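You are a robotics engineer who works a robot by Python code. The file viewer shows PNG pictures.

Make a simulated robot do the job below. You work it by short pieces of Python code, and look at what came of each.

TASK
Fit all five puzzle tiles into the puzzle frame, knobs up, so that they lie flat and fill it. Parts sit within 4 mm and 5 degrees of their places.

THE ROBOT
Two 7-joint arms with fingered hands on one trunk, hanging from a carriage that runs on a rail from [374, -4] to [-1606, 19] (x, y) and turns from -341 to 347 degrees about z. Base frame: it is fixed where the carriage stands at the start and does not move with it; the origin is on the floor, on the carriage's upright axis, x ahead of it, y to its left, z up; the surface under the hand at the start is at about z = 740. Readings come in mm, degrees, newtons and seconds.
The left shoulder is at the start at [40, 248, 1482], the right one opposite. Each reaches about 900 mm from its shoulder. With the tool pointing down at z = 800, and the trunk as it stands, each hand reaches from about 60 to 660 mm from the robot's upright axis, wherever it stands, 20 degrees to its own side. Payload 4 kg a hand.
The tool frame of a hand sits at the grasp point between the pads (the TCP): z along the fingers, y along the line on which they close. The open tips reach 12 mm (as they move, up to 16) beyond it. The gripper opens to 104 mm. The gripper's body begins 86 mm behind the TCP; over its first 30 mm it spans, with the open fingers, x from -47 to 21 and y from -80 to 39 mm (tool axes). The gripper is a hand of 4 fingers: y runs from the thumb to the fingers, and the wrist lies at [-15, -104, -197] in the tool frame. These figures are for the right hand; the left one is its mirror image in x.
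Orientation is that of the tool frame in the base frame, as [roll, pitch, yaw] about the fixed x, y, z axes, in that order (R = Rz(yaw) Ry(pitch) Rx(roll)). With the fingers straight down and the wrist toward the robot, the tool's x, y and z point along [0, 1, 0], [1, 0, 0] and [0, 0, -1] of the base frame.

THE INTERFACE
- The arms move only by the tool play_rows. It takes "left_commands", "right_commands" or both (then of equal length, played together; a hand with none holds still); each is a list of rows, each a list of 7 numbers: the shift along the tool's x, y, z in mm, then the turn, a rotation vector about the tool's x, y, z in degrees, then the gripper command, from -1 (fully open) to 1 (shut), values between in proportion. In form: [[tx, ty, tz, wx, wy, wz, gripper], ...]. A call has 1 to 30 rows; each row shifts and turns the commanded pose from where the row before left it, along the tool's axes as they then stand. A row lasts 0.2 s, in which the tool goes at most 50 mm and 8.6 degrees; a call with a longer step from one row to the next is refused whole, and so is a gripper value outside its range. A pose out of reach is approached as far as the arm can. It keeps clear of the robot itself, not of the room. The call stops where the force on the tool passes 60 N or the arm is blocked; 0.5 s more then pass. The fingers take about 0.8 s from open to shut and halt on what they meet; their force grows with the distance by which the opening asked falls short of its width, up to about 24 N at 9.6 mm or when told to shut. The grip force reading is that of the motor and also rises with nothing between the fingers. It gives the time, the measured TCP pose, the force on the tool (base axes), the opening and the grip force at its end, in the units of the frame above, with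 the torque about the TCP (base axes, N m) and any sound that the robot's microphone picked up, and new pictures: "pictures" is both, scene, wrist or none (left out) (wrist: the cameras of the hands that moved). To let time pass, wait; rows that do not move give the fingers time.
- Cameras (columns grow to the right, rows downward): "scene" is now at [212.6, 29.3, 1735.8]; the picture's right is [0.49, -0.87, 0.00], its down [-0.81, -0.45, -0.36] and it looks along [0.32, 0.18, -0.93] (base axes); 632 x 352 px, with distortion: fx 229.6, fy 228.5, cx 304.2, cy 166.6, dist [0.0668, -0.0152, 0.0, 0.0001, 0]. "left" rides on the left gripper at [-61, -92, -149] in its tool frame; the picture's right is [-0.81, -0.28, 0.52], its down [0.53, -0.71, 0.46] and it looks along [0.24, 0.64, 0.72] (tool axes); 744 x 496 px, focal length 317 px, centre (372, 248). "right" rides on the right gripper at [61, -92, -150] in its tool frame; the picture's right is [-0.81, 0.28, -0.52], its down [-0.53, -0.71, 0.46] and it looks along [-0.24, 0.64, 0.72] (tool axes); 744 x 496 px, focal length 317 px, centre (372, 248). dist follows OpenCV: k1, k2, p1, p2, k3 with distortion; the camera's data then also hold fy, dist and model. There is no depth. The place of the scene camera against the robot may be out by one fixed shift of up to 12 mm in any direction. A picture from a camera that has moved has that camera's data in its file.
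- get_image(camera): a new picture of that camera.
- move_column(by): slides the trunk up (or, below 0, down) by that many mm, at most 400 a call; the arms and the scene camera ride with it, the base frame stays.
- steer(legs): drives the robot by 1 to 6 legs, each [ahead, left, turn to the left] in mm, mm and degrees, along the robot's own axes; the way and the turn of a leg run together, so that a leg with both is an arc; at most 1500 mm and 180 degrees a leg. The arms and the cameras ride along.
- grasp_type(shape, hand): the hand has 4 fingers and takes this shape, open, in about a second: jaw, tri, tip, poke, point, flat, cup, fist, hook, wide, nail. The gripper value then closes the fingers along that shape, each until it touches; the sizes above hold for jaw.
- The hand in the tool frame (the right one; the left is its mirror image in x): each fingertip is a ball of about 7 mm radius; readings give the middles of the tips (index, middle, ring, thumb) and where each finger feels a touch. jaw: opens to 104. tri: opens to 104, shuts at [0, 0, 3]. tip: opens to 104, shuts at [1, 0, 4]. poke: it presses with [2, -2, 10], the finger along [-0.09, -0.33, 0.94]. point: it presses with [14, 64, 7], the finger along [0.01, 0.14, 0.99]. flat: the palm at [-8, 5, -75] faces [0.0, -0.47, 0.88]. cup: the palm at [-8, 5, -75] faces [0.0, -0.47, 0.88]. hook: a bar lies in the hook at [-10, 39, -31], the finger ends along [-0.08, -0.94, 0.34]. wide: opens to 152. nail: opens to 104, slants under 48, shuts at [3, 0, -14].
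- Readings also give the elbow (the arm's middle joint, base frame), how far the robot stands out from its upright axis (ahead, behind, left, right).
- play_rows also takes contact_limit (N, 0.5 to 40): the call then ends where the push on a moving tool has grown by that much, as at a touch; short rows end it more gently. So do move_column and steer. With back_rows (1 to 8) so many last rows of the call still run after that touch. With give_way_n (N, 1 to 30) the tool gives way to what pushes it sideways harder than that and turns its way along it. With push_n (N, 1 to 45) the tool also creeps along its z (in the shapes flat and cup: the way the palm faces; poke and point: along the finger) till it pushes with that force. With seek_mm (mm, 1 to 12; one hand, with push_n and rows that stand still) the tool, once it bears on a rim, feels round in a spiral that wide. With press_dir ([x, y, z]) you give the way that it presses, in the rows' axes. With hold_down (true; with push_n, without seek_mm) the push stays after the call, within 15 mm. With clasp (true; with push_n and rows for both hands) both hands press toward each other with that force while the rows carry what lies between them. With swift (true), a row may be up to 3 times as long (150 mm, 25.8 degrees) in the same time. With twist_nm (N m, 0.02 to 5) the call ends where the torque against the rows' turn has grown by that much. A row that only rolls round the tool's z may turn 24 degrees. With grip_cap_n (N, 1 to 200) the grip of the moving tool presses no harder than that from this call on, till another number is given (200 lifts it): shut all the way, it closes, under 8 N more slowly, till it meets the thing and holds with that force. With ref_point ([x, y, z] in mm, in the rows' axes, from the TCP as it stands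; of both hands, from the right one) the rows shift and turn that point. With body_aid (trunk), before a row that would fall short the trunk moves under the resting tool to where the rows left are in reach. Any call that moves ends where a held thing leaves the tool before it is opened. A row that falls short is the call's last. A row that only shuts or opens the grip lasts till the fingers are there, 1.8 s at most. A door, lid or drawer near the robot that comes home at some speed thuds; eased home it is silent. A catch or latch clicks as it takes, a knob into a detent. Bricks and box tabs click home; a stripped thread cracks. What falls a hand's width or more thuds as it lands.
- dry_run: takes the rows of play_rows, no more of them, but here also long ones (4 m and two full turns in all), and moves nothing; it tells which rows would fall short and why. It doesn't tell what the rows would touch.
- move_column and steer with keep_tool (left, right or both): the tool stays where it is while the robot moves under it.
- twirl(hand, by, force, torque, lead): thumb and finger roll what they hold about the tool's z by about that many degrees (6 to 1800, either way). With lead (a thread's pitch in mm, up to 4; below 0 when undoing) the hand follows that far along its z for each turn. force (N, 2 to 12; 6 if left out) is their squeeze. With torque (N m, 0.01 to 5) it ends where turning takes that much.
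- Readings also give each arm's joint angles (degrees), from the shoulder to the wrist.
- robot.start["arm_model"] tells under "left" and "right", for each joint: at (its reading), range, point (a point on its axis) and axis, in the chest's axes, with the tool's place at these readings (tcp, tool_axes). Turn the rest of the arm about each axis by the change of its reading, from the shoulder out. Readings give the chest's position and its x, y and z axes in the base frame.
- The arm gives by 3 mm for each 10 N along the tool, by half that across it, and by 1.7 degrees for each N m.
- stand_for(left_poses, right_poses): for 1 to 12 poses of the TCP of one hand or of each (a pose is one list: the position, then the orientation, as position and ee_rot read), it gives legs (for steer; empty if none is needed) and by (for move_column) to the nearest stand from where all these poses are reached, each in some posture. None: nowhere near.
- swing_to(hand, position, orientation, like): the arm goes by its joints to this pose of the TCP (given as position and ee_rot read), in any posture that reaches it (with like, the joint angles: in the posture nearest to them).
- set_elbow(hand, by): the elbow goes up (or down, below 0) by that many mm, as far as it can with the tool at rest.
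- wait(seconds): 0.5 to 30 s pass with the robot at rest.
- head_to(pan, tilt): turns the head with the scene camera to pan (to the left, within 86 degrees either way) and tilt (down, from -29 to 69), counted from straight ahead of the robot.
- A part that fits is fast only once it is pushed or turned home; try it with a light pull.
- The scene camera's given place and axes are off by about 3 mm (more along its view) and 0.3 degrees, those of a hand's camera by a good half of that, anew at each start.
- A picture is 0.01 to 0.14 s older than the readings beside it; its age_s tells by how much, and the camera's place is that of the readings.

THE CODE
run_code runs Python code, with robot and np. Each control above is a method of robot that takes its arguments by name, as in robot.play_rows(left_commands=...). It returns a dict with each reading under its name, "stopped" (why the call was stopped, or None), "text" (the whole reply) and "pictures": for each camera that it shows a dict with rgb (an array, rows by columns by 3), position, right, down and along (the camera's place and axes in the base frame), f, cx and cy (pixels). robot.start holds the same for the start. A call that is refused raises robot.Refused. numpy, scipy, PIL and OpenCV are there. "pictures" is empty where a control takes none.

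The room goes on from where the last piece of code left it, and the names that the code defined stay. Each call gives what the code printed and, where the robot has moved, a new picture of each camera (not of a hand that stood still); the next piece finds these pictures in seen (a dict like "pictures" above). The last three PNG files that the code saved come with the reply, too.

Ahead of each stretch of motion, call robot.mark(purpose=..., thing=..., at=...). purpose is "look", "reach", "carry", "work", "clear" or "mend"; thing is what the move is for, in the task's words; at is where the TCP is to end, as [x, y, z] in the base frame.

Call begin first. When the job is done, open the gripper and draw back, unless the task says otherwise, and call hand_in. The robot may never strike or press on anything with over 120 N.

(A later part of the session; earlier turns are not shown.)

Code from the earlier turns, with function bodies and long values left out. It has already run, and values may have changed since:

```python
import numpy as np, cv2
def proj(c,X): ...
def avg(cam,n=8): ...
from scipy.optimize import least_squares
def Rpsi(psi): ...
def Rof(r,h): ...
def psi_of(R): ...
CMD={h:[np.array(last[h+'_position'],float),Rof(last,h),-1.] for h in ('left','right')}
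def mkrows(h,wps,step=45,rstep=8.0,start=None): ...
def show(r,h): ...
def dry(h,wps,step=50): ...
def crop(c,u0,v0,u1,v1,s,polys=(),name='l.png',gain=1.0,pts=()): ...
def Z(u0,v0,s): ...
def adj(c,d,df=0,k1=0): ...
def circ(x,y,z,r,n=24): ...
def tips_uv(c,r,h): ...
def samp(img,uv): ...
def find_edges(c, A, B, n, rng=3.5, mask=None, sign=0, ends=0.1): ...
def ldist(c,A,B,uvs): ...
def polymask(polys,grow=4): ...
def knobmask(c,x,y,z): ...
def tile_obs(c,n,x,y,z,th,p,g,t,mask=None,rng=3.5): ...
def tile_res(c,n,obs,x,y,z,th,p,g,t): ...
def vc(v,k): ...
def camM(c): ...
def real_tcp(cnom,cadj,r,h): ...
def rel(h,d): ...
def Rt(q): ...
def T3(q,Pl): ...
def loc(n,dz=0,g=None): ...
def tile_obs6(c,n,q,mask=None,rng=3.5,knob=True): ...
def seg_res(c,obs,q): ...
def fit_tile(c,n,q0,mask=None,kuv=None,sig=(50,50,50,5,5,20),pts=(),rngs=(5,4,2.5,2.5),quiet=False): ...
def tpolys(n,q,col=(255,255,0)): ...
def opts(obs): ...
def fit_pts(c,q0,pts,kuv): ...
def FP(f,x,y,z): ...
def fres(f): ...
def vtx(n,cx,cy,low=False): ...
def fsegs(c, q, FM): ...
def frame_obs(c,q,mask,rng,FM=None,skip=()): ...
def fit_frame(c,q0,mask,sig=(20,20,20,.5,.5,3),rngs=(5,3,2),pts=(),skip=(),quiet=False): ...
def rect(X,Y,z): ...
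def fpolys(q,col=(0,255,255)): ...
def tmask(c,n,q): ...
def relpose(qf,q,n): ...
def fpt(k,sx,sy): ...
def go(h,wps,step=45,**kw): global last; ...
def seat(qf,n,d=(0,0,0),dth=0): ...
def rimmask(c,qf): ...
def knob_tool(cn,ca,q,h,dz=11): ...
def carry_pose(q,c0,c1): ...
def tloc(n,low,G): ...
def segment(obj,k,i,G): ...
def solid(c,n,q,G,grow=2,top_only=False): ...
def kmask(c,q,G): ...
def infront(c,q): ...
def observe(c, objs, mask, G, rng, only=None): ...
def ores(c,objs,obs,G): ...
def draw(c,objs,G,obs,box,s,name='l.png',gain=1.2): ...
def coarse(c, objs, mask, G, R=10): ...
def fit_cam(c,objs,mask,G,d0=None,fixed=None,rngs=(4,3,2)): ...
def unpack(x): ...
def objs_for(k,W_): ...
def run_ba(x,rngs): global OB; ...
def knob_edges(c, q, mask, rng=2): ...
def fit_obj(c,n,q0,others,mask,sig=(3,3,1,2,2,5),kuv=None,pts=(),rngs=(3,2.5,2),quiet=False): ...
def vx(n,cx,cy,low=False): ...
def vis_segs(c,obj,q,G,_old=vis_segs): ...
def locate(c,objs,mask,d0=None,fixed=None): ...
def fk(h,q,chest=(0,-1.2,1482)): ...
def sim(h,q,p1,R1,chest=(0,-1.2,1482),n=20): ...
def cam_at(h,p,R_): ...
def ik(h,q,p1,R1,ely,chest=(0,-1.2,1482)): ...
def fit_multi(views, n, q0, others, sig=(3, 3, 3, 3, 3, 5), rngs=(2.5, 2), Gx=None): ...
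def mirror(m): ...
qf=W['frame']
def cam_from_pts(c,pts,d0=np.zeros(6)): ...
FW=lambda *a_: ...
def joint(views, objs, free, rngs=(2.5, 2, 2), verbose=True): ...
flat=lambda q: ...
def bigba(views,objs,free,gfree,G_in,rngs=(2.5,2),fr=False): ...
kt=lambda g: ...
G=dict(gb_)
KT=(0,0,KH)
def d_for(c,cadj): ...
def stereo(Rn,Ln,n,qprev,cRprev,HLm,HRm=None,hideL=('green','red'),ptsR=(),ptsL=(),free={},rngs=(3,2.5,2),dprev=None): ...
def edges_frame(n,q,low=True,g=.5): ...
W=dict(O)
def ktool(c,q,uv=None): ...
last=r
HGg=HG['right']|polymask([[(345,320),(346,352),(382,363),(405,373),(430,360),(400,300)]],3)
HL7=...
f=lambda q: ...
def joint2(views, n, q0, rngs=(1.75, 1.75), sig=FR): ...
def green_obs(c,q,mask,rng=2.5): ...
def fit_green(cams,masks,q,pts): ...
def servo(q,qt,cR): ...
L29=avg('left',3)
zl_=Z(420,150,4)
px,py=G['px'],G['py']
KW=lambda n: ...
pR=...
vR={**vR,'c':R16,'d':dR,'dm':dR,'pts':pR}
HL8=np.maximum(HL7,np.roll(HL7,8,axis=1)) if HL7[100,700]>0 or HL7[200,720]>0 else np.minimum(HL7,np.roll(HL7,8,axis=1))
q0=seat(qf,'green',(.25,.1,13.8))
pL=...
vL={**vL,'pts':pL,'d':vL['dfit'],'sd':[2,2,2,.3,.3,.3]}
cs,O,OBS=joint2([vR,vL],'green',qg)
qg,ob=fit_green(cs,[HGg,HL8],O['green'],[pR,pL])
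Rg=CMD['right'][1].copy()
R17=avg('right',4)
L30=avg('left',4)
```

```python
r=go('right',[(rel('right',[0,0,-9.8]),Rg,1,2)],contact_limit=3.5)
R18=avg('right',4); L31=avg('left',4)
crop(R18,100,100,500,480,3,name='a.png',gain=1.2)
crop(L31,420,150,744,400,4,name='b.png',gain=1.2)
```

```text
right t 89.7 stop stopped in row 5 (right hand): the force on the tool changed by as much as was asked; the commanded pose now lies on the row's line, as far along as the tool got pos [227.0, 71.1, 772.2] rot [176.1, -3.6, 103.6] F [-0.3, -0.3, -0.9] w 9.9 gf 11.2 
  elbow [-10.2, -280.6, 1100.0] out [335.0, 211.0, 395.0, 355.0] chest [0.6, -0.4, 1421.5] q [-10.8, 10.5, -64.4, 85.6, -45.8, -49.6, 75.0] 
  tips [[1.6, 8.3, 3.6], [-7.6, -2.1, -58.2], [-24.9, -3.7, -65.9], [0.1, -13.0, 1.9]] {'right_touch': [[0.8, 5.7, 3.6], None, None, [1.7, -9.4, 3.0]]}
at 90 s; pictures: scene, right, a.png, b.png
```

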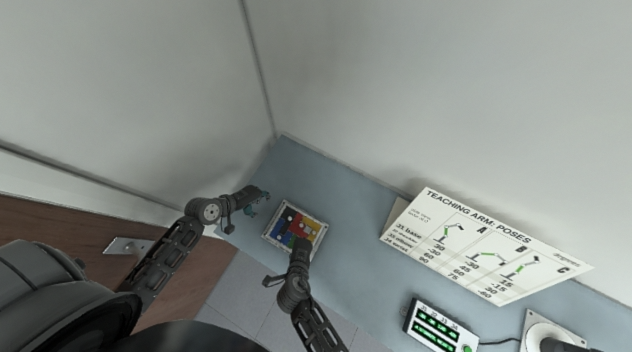

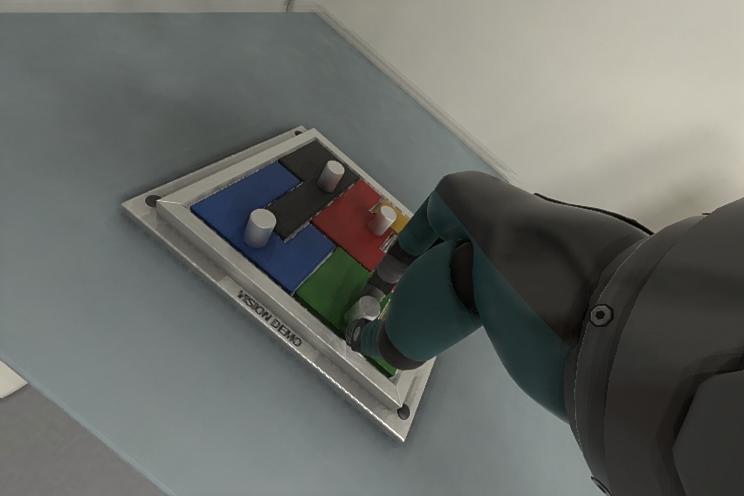

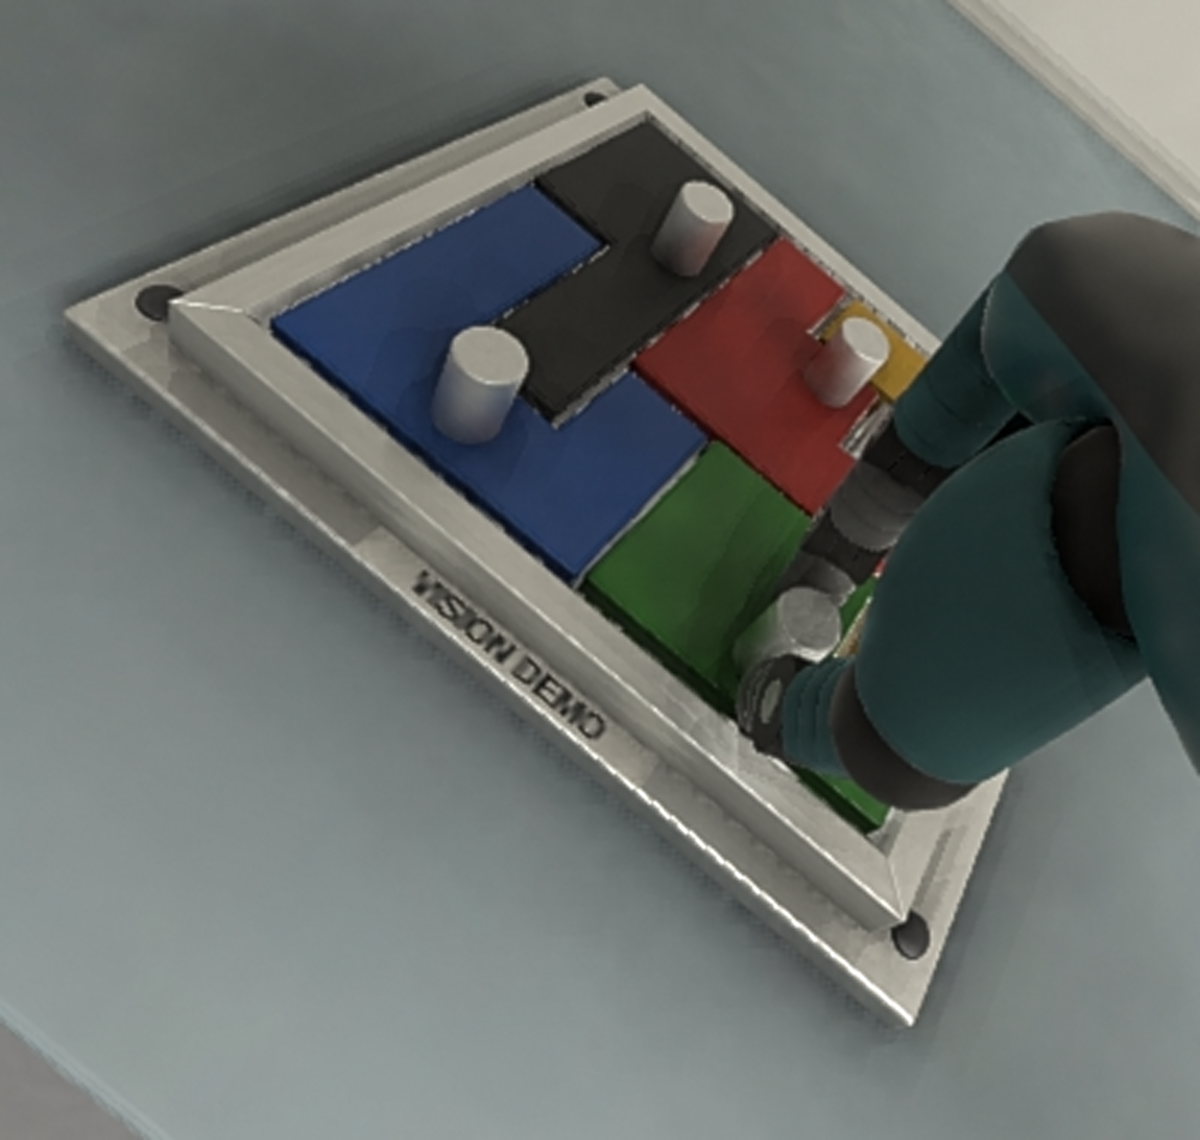

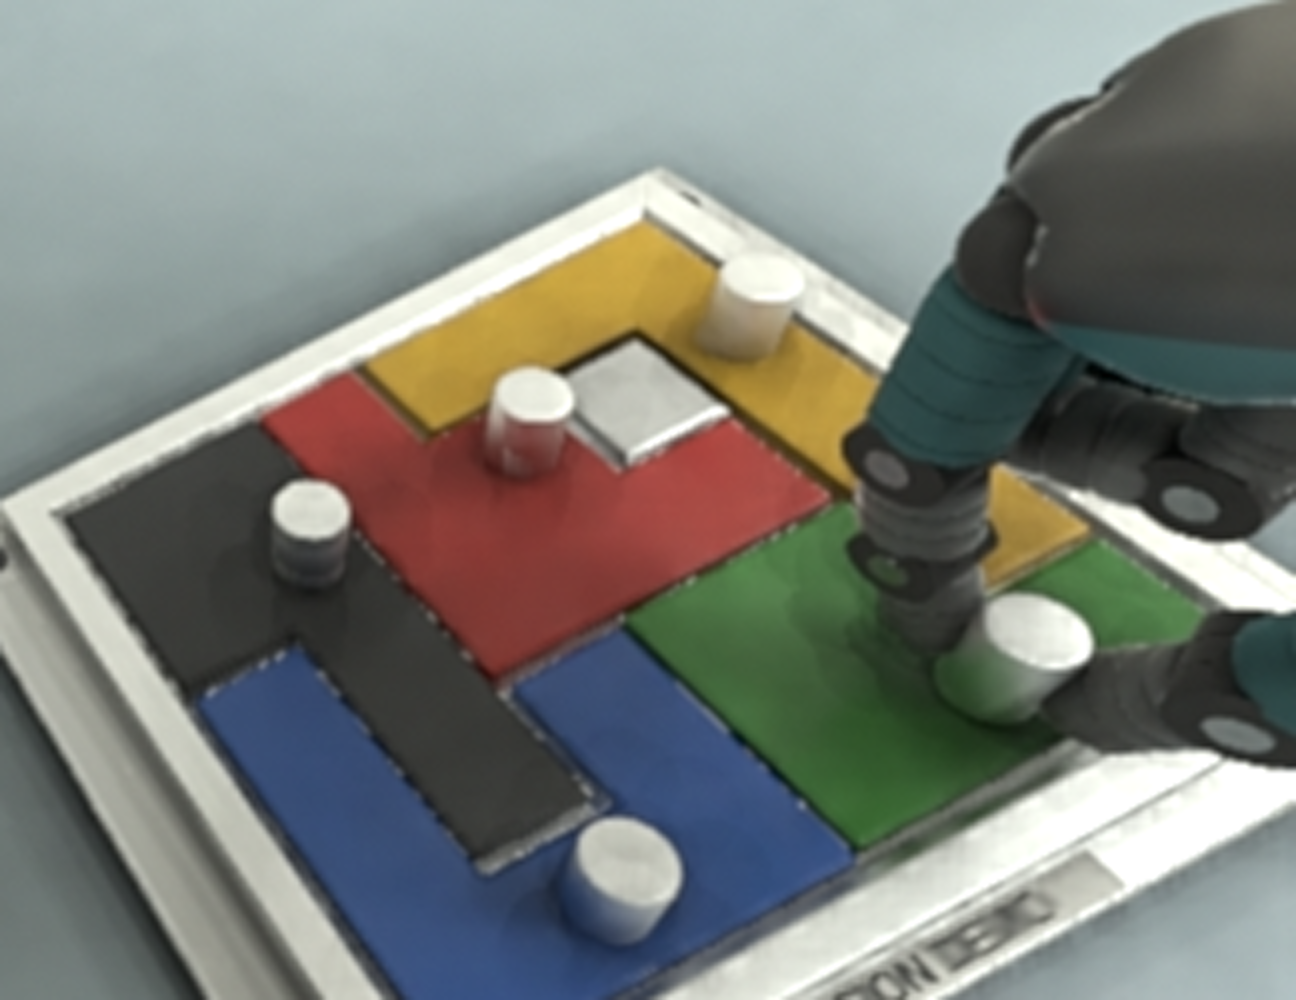

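```python
wp=[(rel('right',[0,0,0]),Rg,.46,10),(rel('right',[0,0,12]),Rg,.46,12),(rel('right',[0,0,45]),Rg,.46,33),(np.array([205,30,860.]),Rg,-.3,45),(np.array([195,0,875.]),Rg,-1,45)]
rows,end=mkrows('right',wp,45); print(np.round(rows,1))
print(robot.dry_run(right_commands=rows)['text'])
```

```text
[[  0.    0.    0.    0.    0.    0.    0.5]
 [  0.8   0.8 -11.9   0.    0.    0.    0.5]
 [  2.1   2.3 -32.8   0.    0.    0.    0.5]
 [-16.5 -13.8 -23.8   0.    0.    0.    0.1]
 [-16.5 -13.8 -23.8   0.    0.    0.   -0.3]
 [-25.8 -15.5 -17.8   0.    0.    0.   -1. ]]
every row is in reach
right fingertips at the last pose, as now bent (base frame): [[204.0, 3.0, 872.0], [192.0, -13.0, 934.0], [193.0, -30.0, 939.0], [181.0, -3.0, 873.0]]
at 90 s; pictures: scene
```

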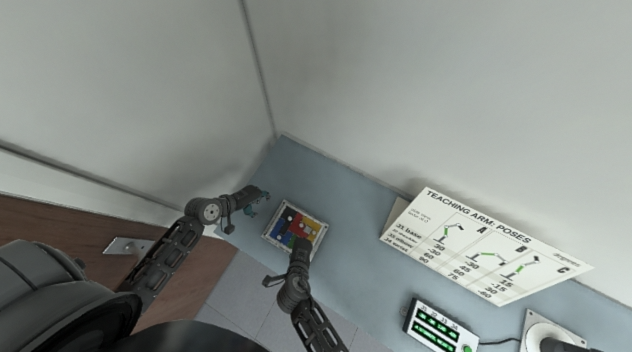

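```python
robot.mark(purpose='clear',thing='green puzzle tile',at=[205,20,875])
wp=[(rel('right',[0,0,0]),Rg,.46,10),(rel('right',[0,0,12]),Rg,.46,12),(rel('right',[0,0,45]),Rg,.46,33),(np.array([217,50,852.]),Rg,-.3,45),(np.array([205,20,875.]),Rg,-1,45)]
r=go('right',wp)
R19=avg('right',4); L32=avg('left',4)
crop(R19,100,100,560,480,2.5,name='a.png',gain=1.2)
crop(L32,400,150,744,440,4,name='b.png',gain=1.2)
```

```text
right t 91.8 stop None pos [206.6, 21.6, 875.1] rot [176.2, -3.6, 103.6] F [0.1, -0.6, 0.8] w 95.4 gf 0.1 
  elbow [-37.2, -351.3, 1124.0] out [335.0, 211.0, 396.0, 423.0] chest [0.6, -0.1, 1421.6] q [-17.5, 23.4, -63.2, 113.5, -39.9, -60.0, 64.5] 
  tips [[0.0, 53.6, 3.5], [-9.0, -3.9, -47.2], [-24.5, -7.3, -56.4], [0.0, -57.8, 2.1]] {}
at 92 s; pictures: scene, right, a.png, b.png
```

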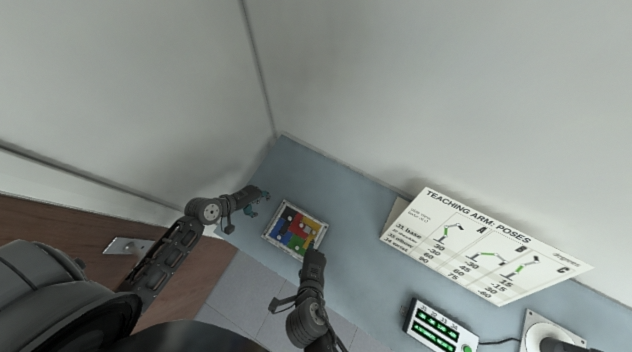

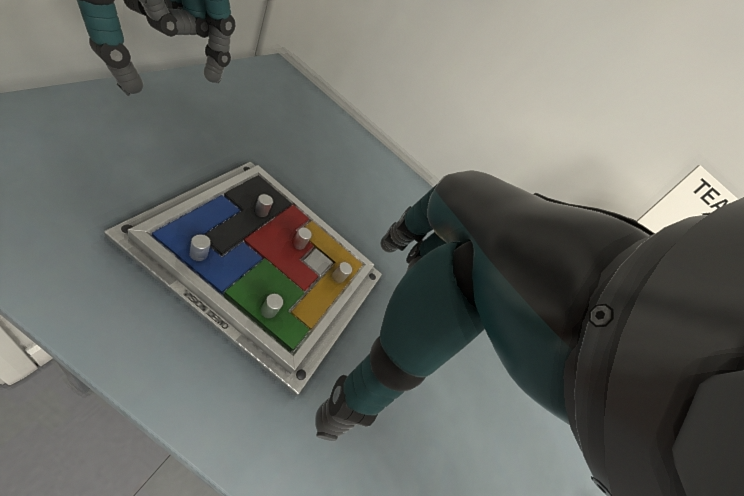

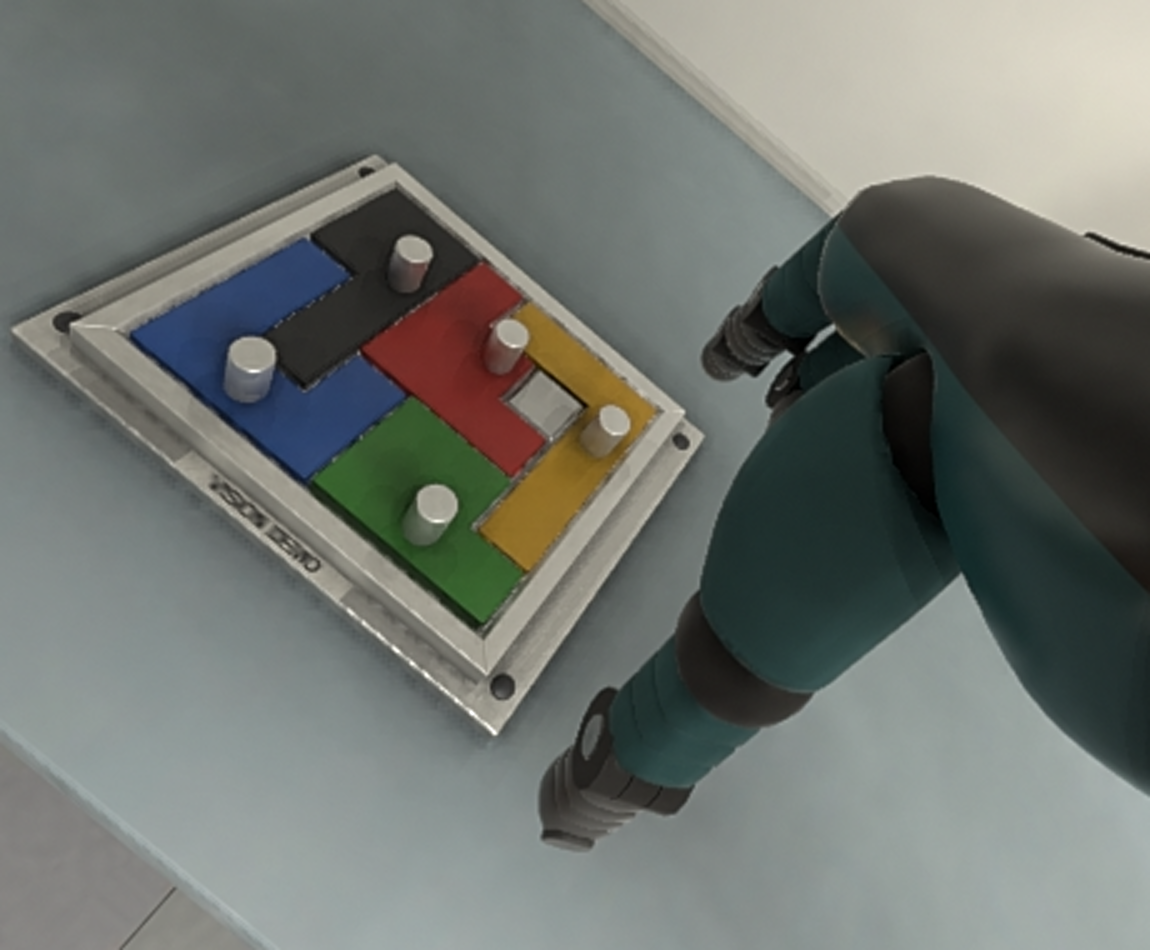

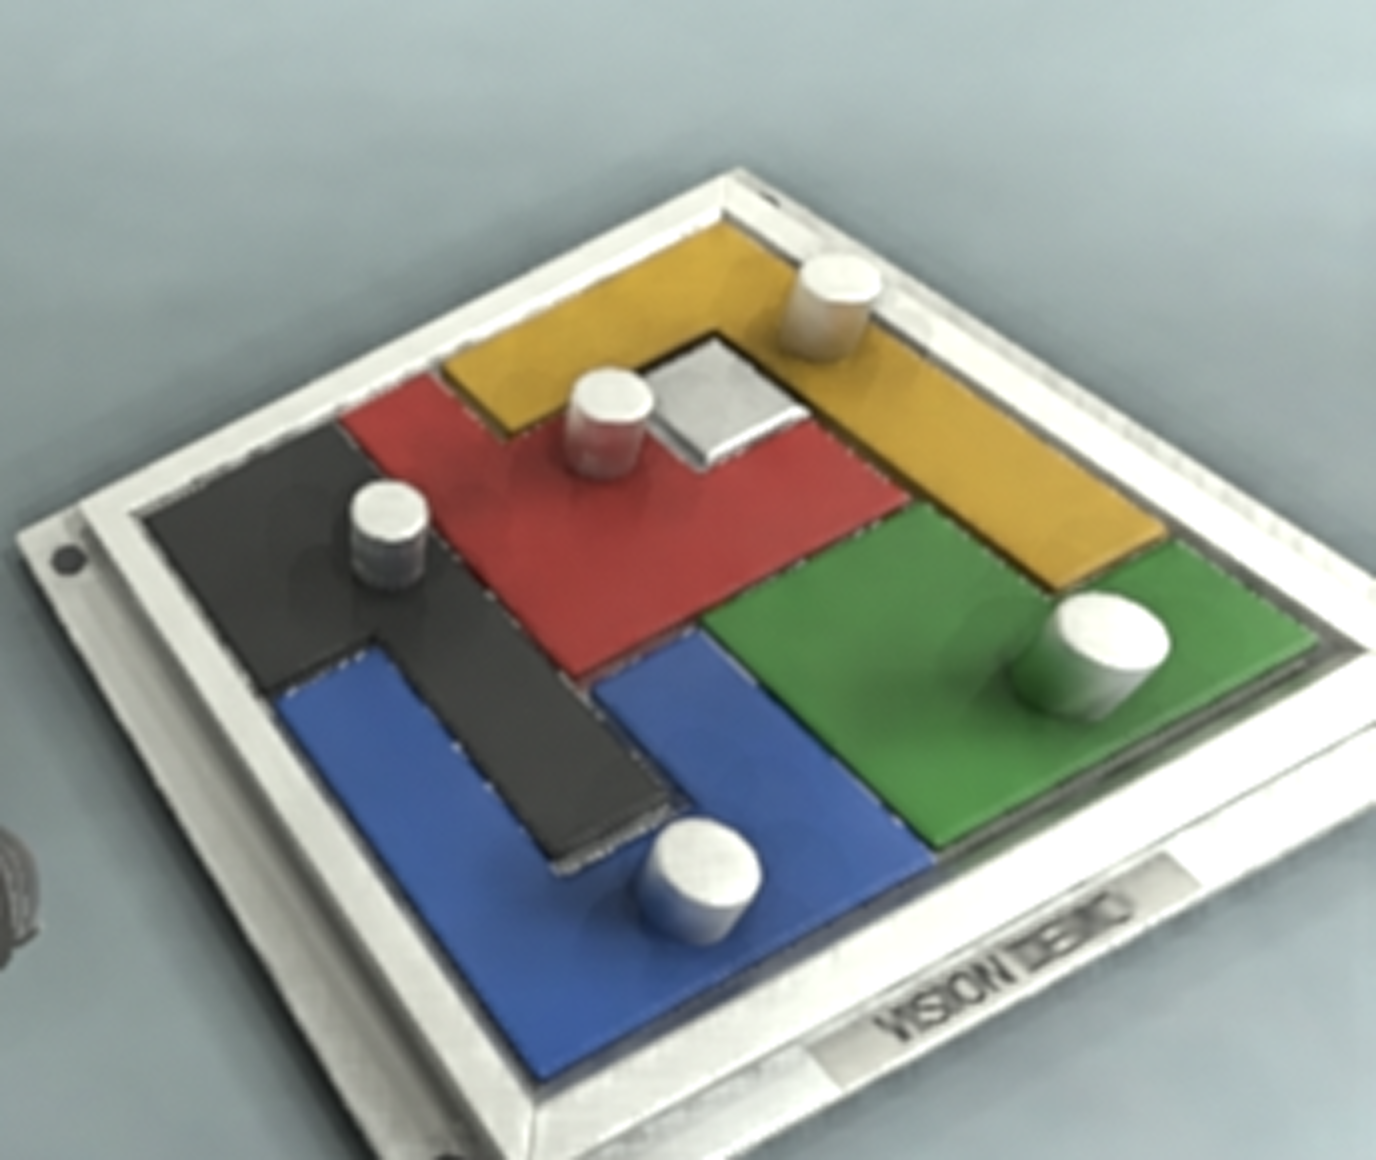

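```python
zr=Z(100,100,2.5); zl_=Z(400,150,4)
dR=cam_from_pts(R19,[(FW(-px,-py,0),zr(494,735)),(FW(-px,py,0),zr(11,329)),(FW(px,py,0),zr(377,154)),(FW(px,-py,0),zr(705,434))],vR['dfit'])
cRf=adj(R19,dR); cLf=adj(L32,vL['dfit'])
kr={'blue':zr(251,353),'black':zr(412,250),'red':zr(509,335),'yellow':zr(612,420),'green':zr(436,501)}
kl={'blue':zl_(705,866),'black':zl_(388,510),'red':zl_(610,394),'yellow':zl_(840,279),'green':zl_(1112,633)}
for n in kr:
    t=T3(seat(qf,n),np.array(KT,float))
    o=least_squares(lambda P:np.r_[proj(cRf,P)-kr[n],proj(cLf,P)-kl[n]],t)
    print(n,'knob top off its place (mm)',np.round(Rt(qf).T@(o.x-t),1),'res px',np.round(o.fun,1))
draw(cRf,{'frame':qf,**{n:seat(qf,n) for n in kr}},G,[],(95,150,395,405),4,name='a.png')
print(last['left_position'],last['right_position'],[ (k,last[k]) for k in last if 'open' in k or 'width' in k])
```

```text
pts [-0.62 -3.5  -5.29  0.05 -0.26  0.43] [ 0.  -0.1 -0.1 -0.1 -0.1 -0.   0.2  0.2]
blue knob top off its place (mm) [-1.   0.7 -0.2] res px [-0.6  0.3 -0.  -0.5]
black knob top off its place (mm) [ 0.   1.2 -0.1] res px [-0.1  0.1 -0.  -0.1]
red knob top off its place (mm) [ 0.5  1.4 -0.9] res px [ 0.4 -0.3  0.1  0.4]
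yellow knob top off its place (mm) [ 0.3 -0.5 -0.4] res px [-0.2  0.1 -0.  -0.1]
green knob top off its place (mm) [0.9 0.6 0. ] res px [-0.9  0.5 -0.1 -0.8]
[282.1, 249.9, 850.3] [206.6, 21.6, 875.1] [('left_width', 51.7), ('right_width', 95.4)]
at 92 s; pictures: a.png
```

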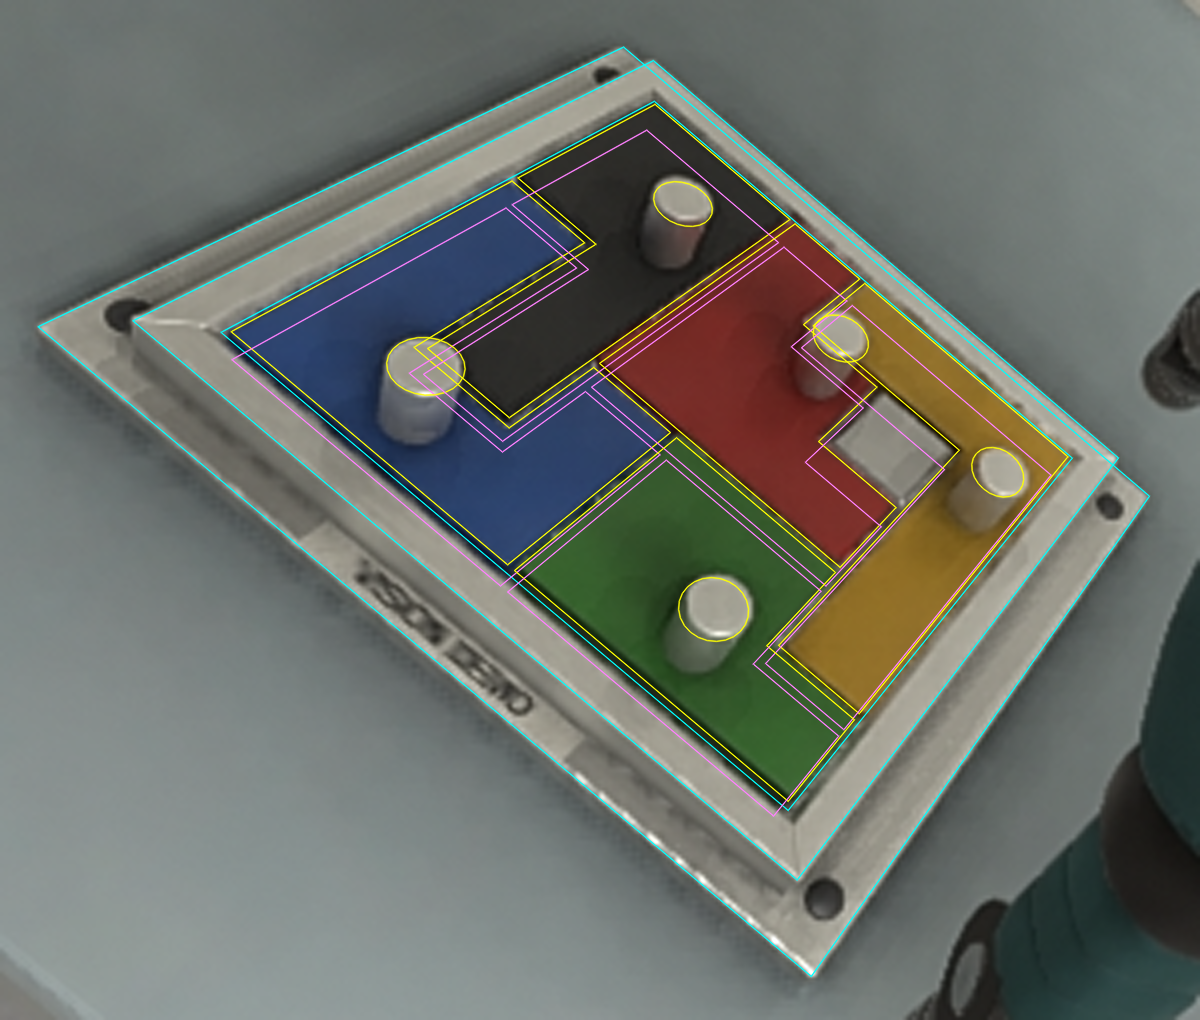

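Request:
hand_in()

```text
Handed in.
```

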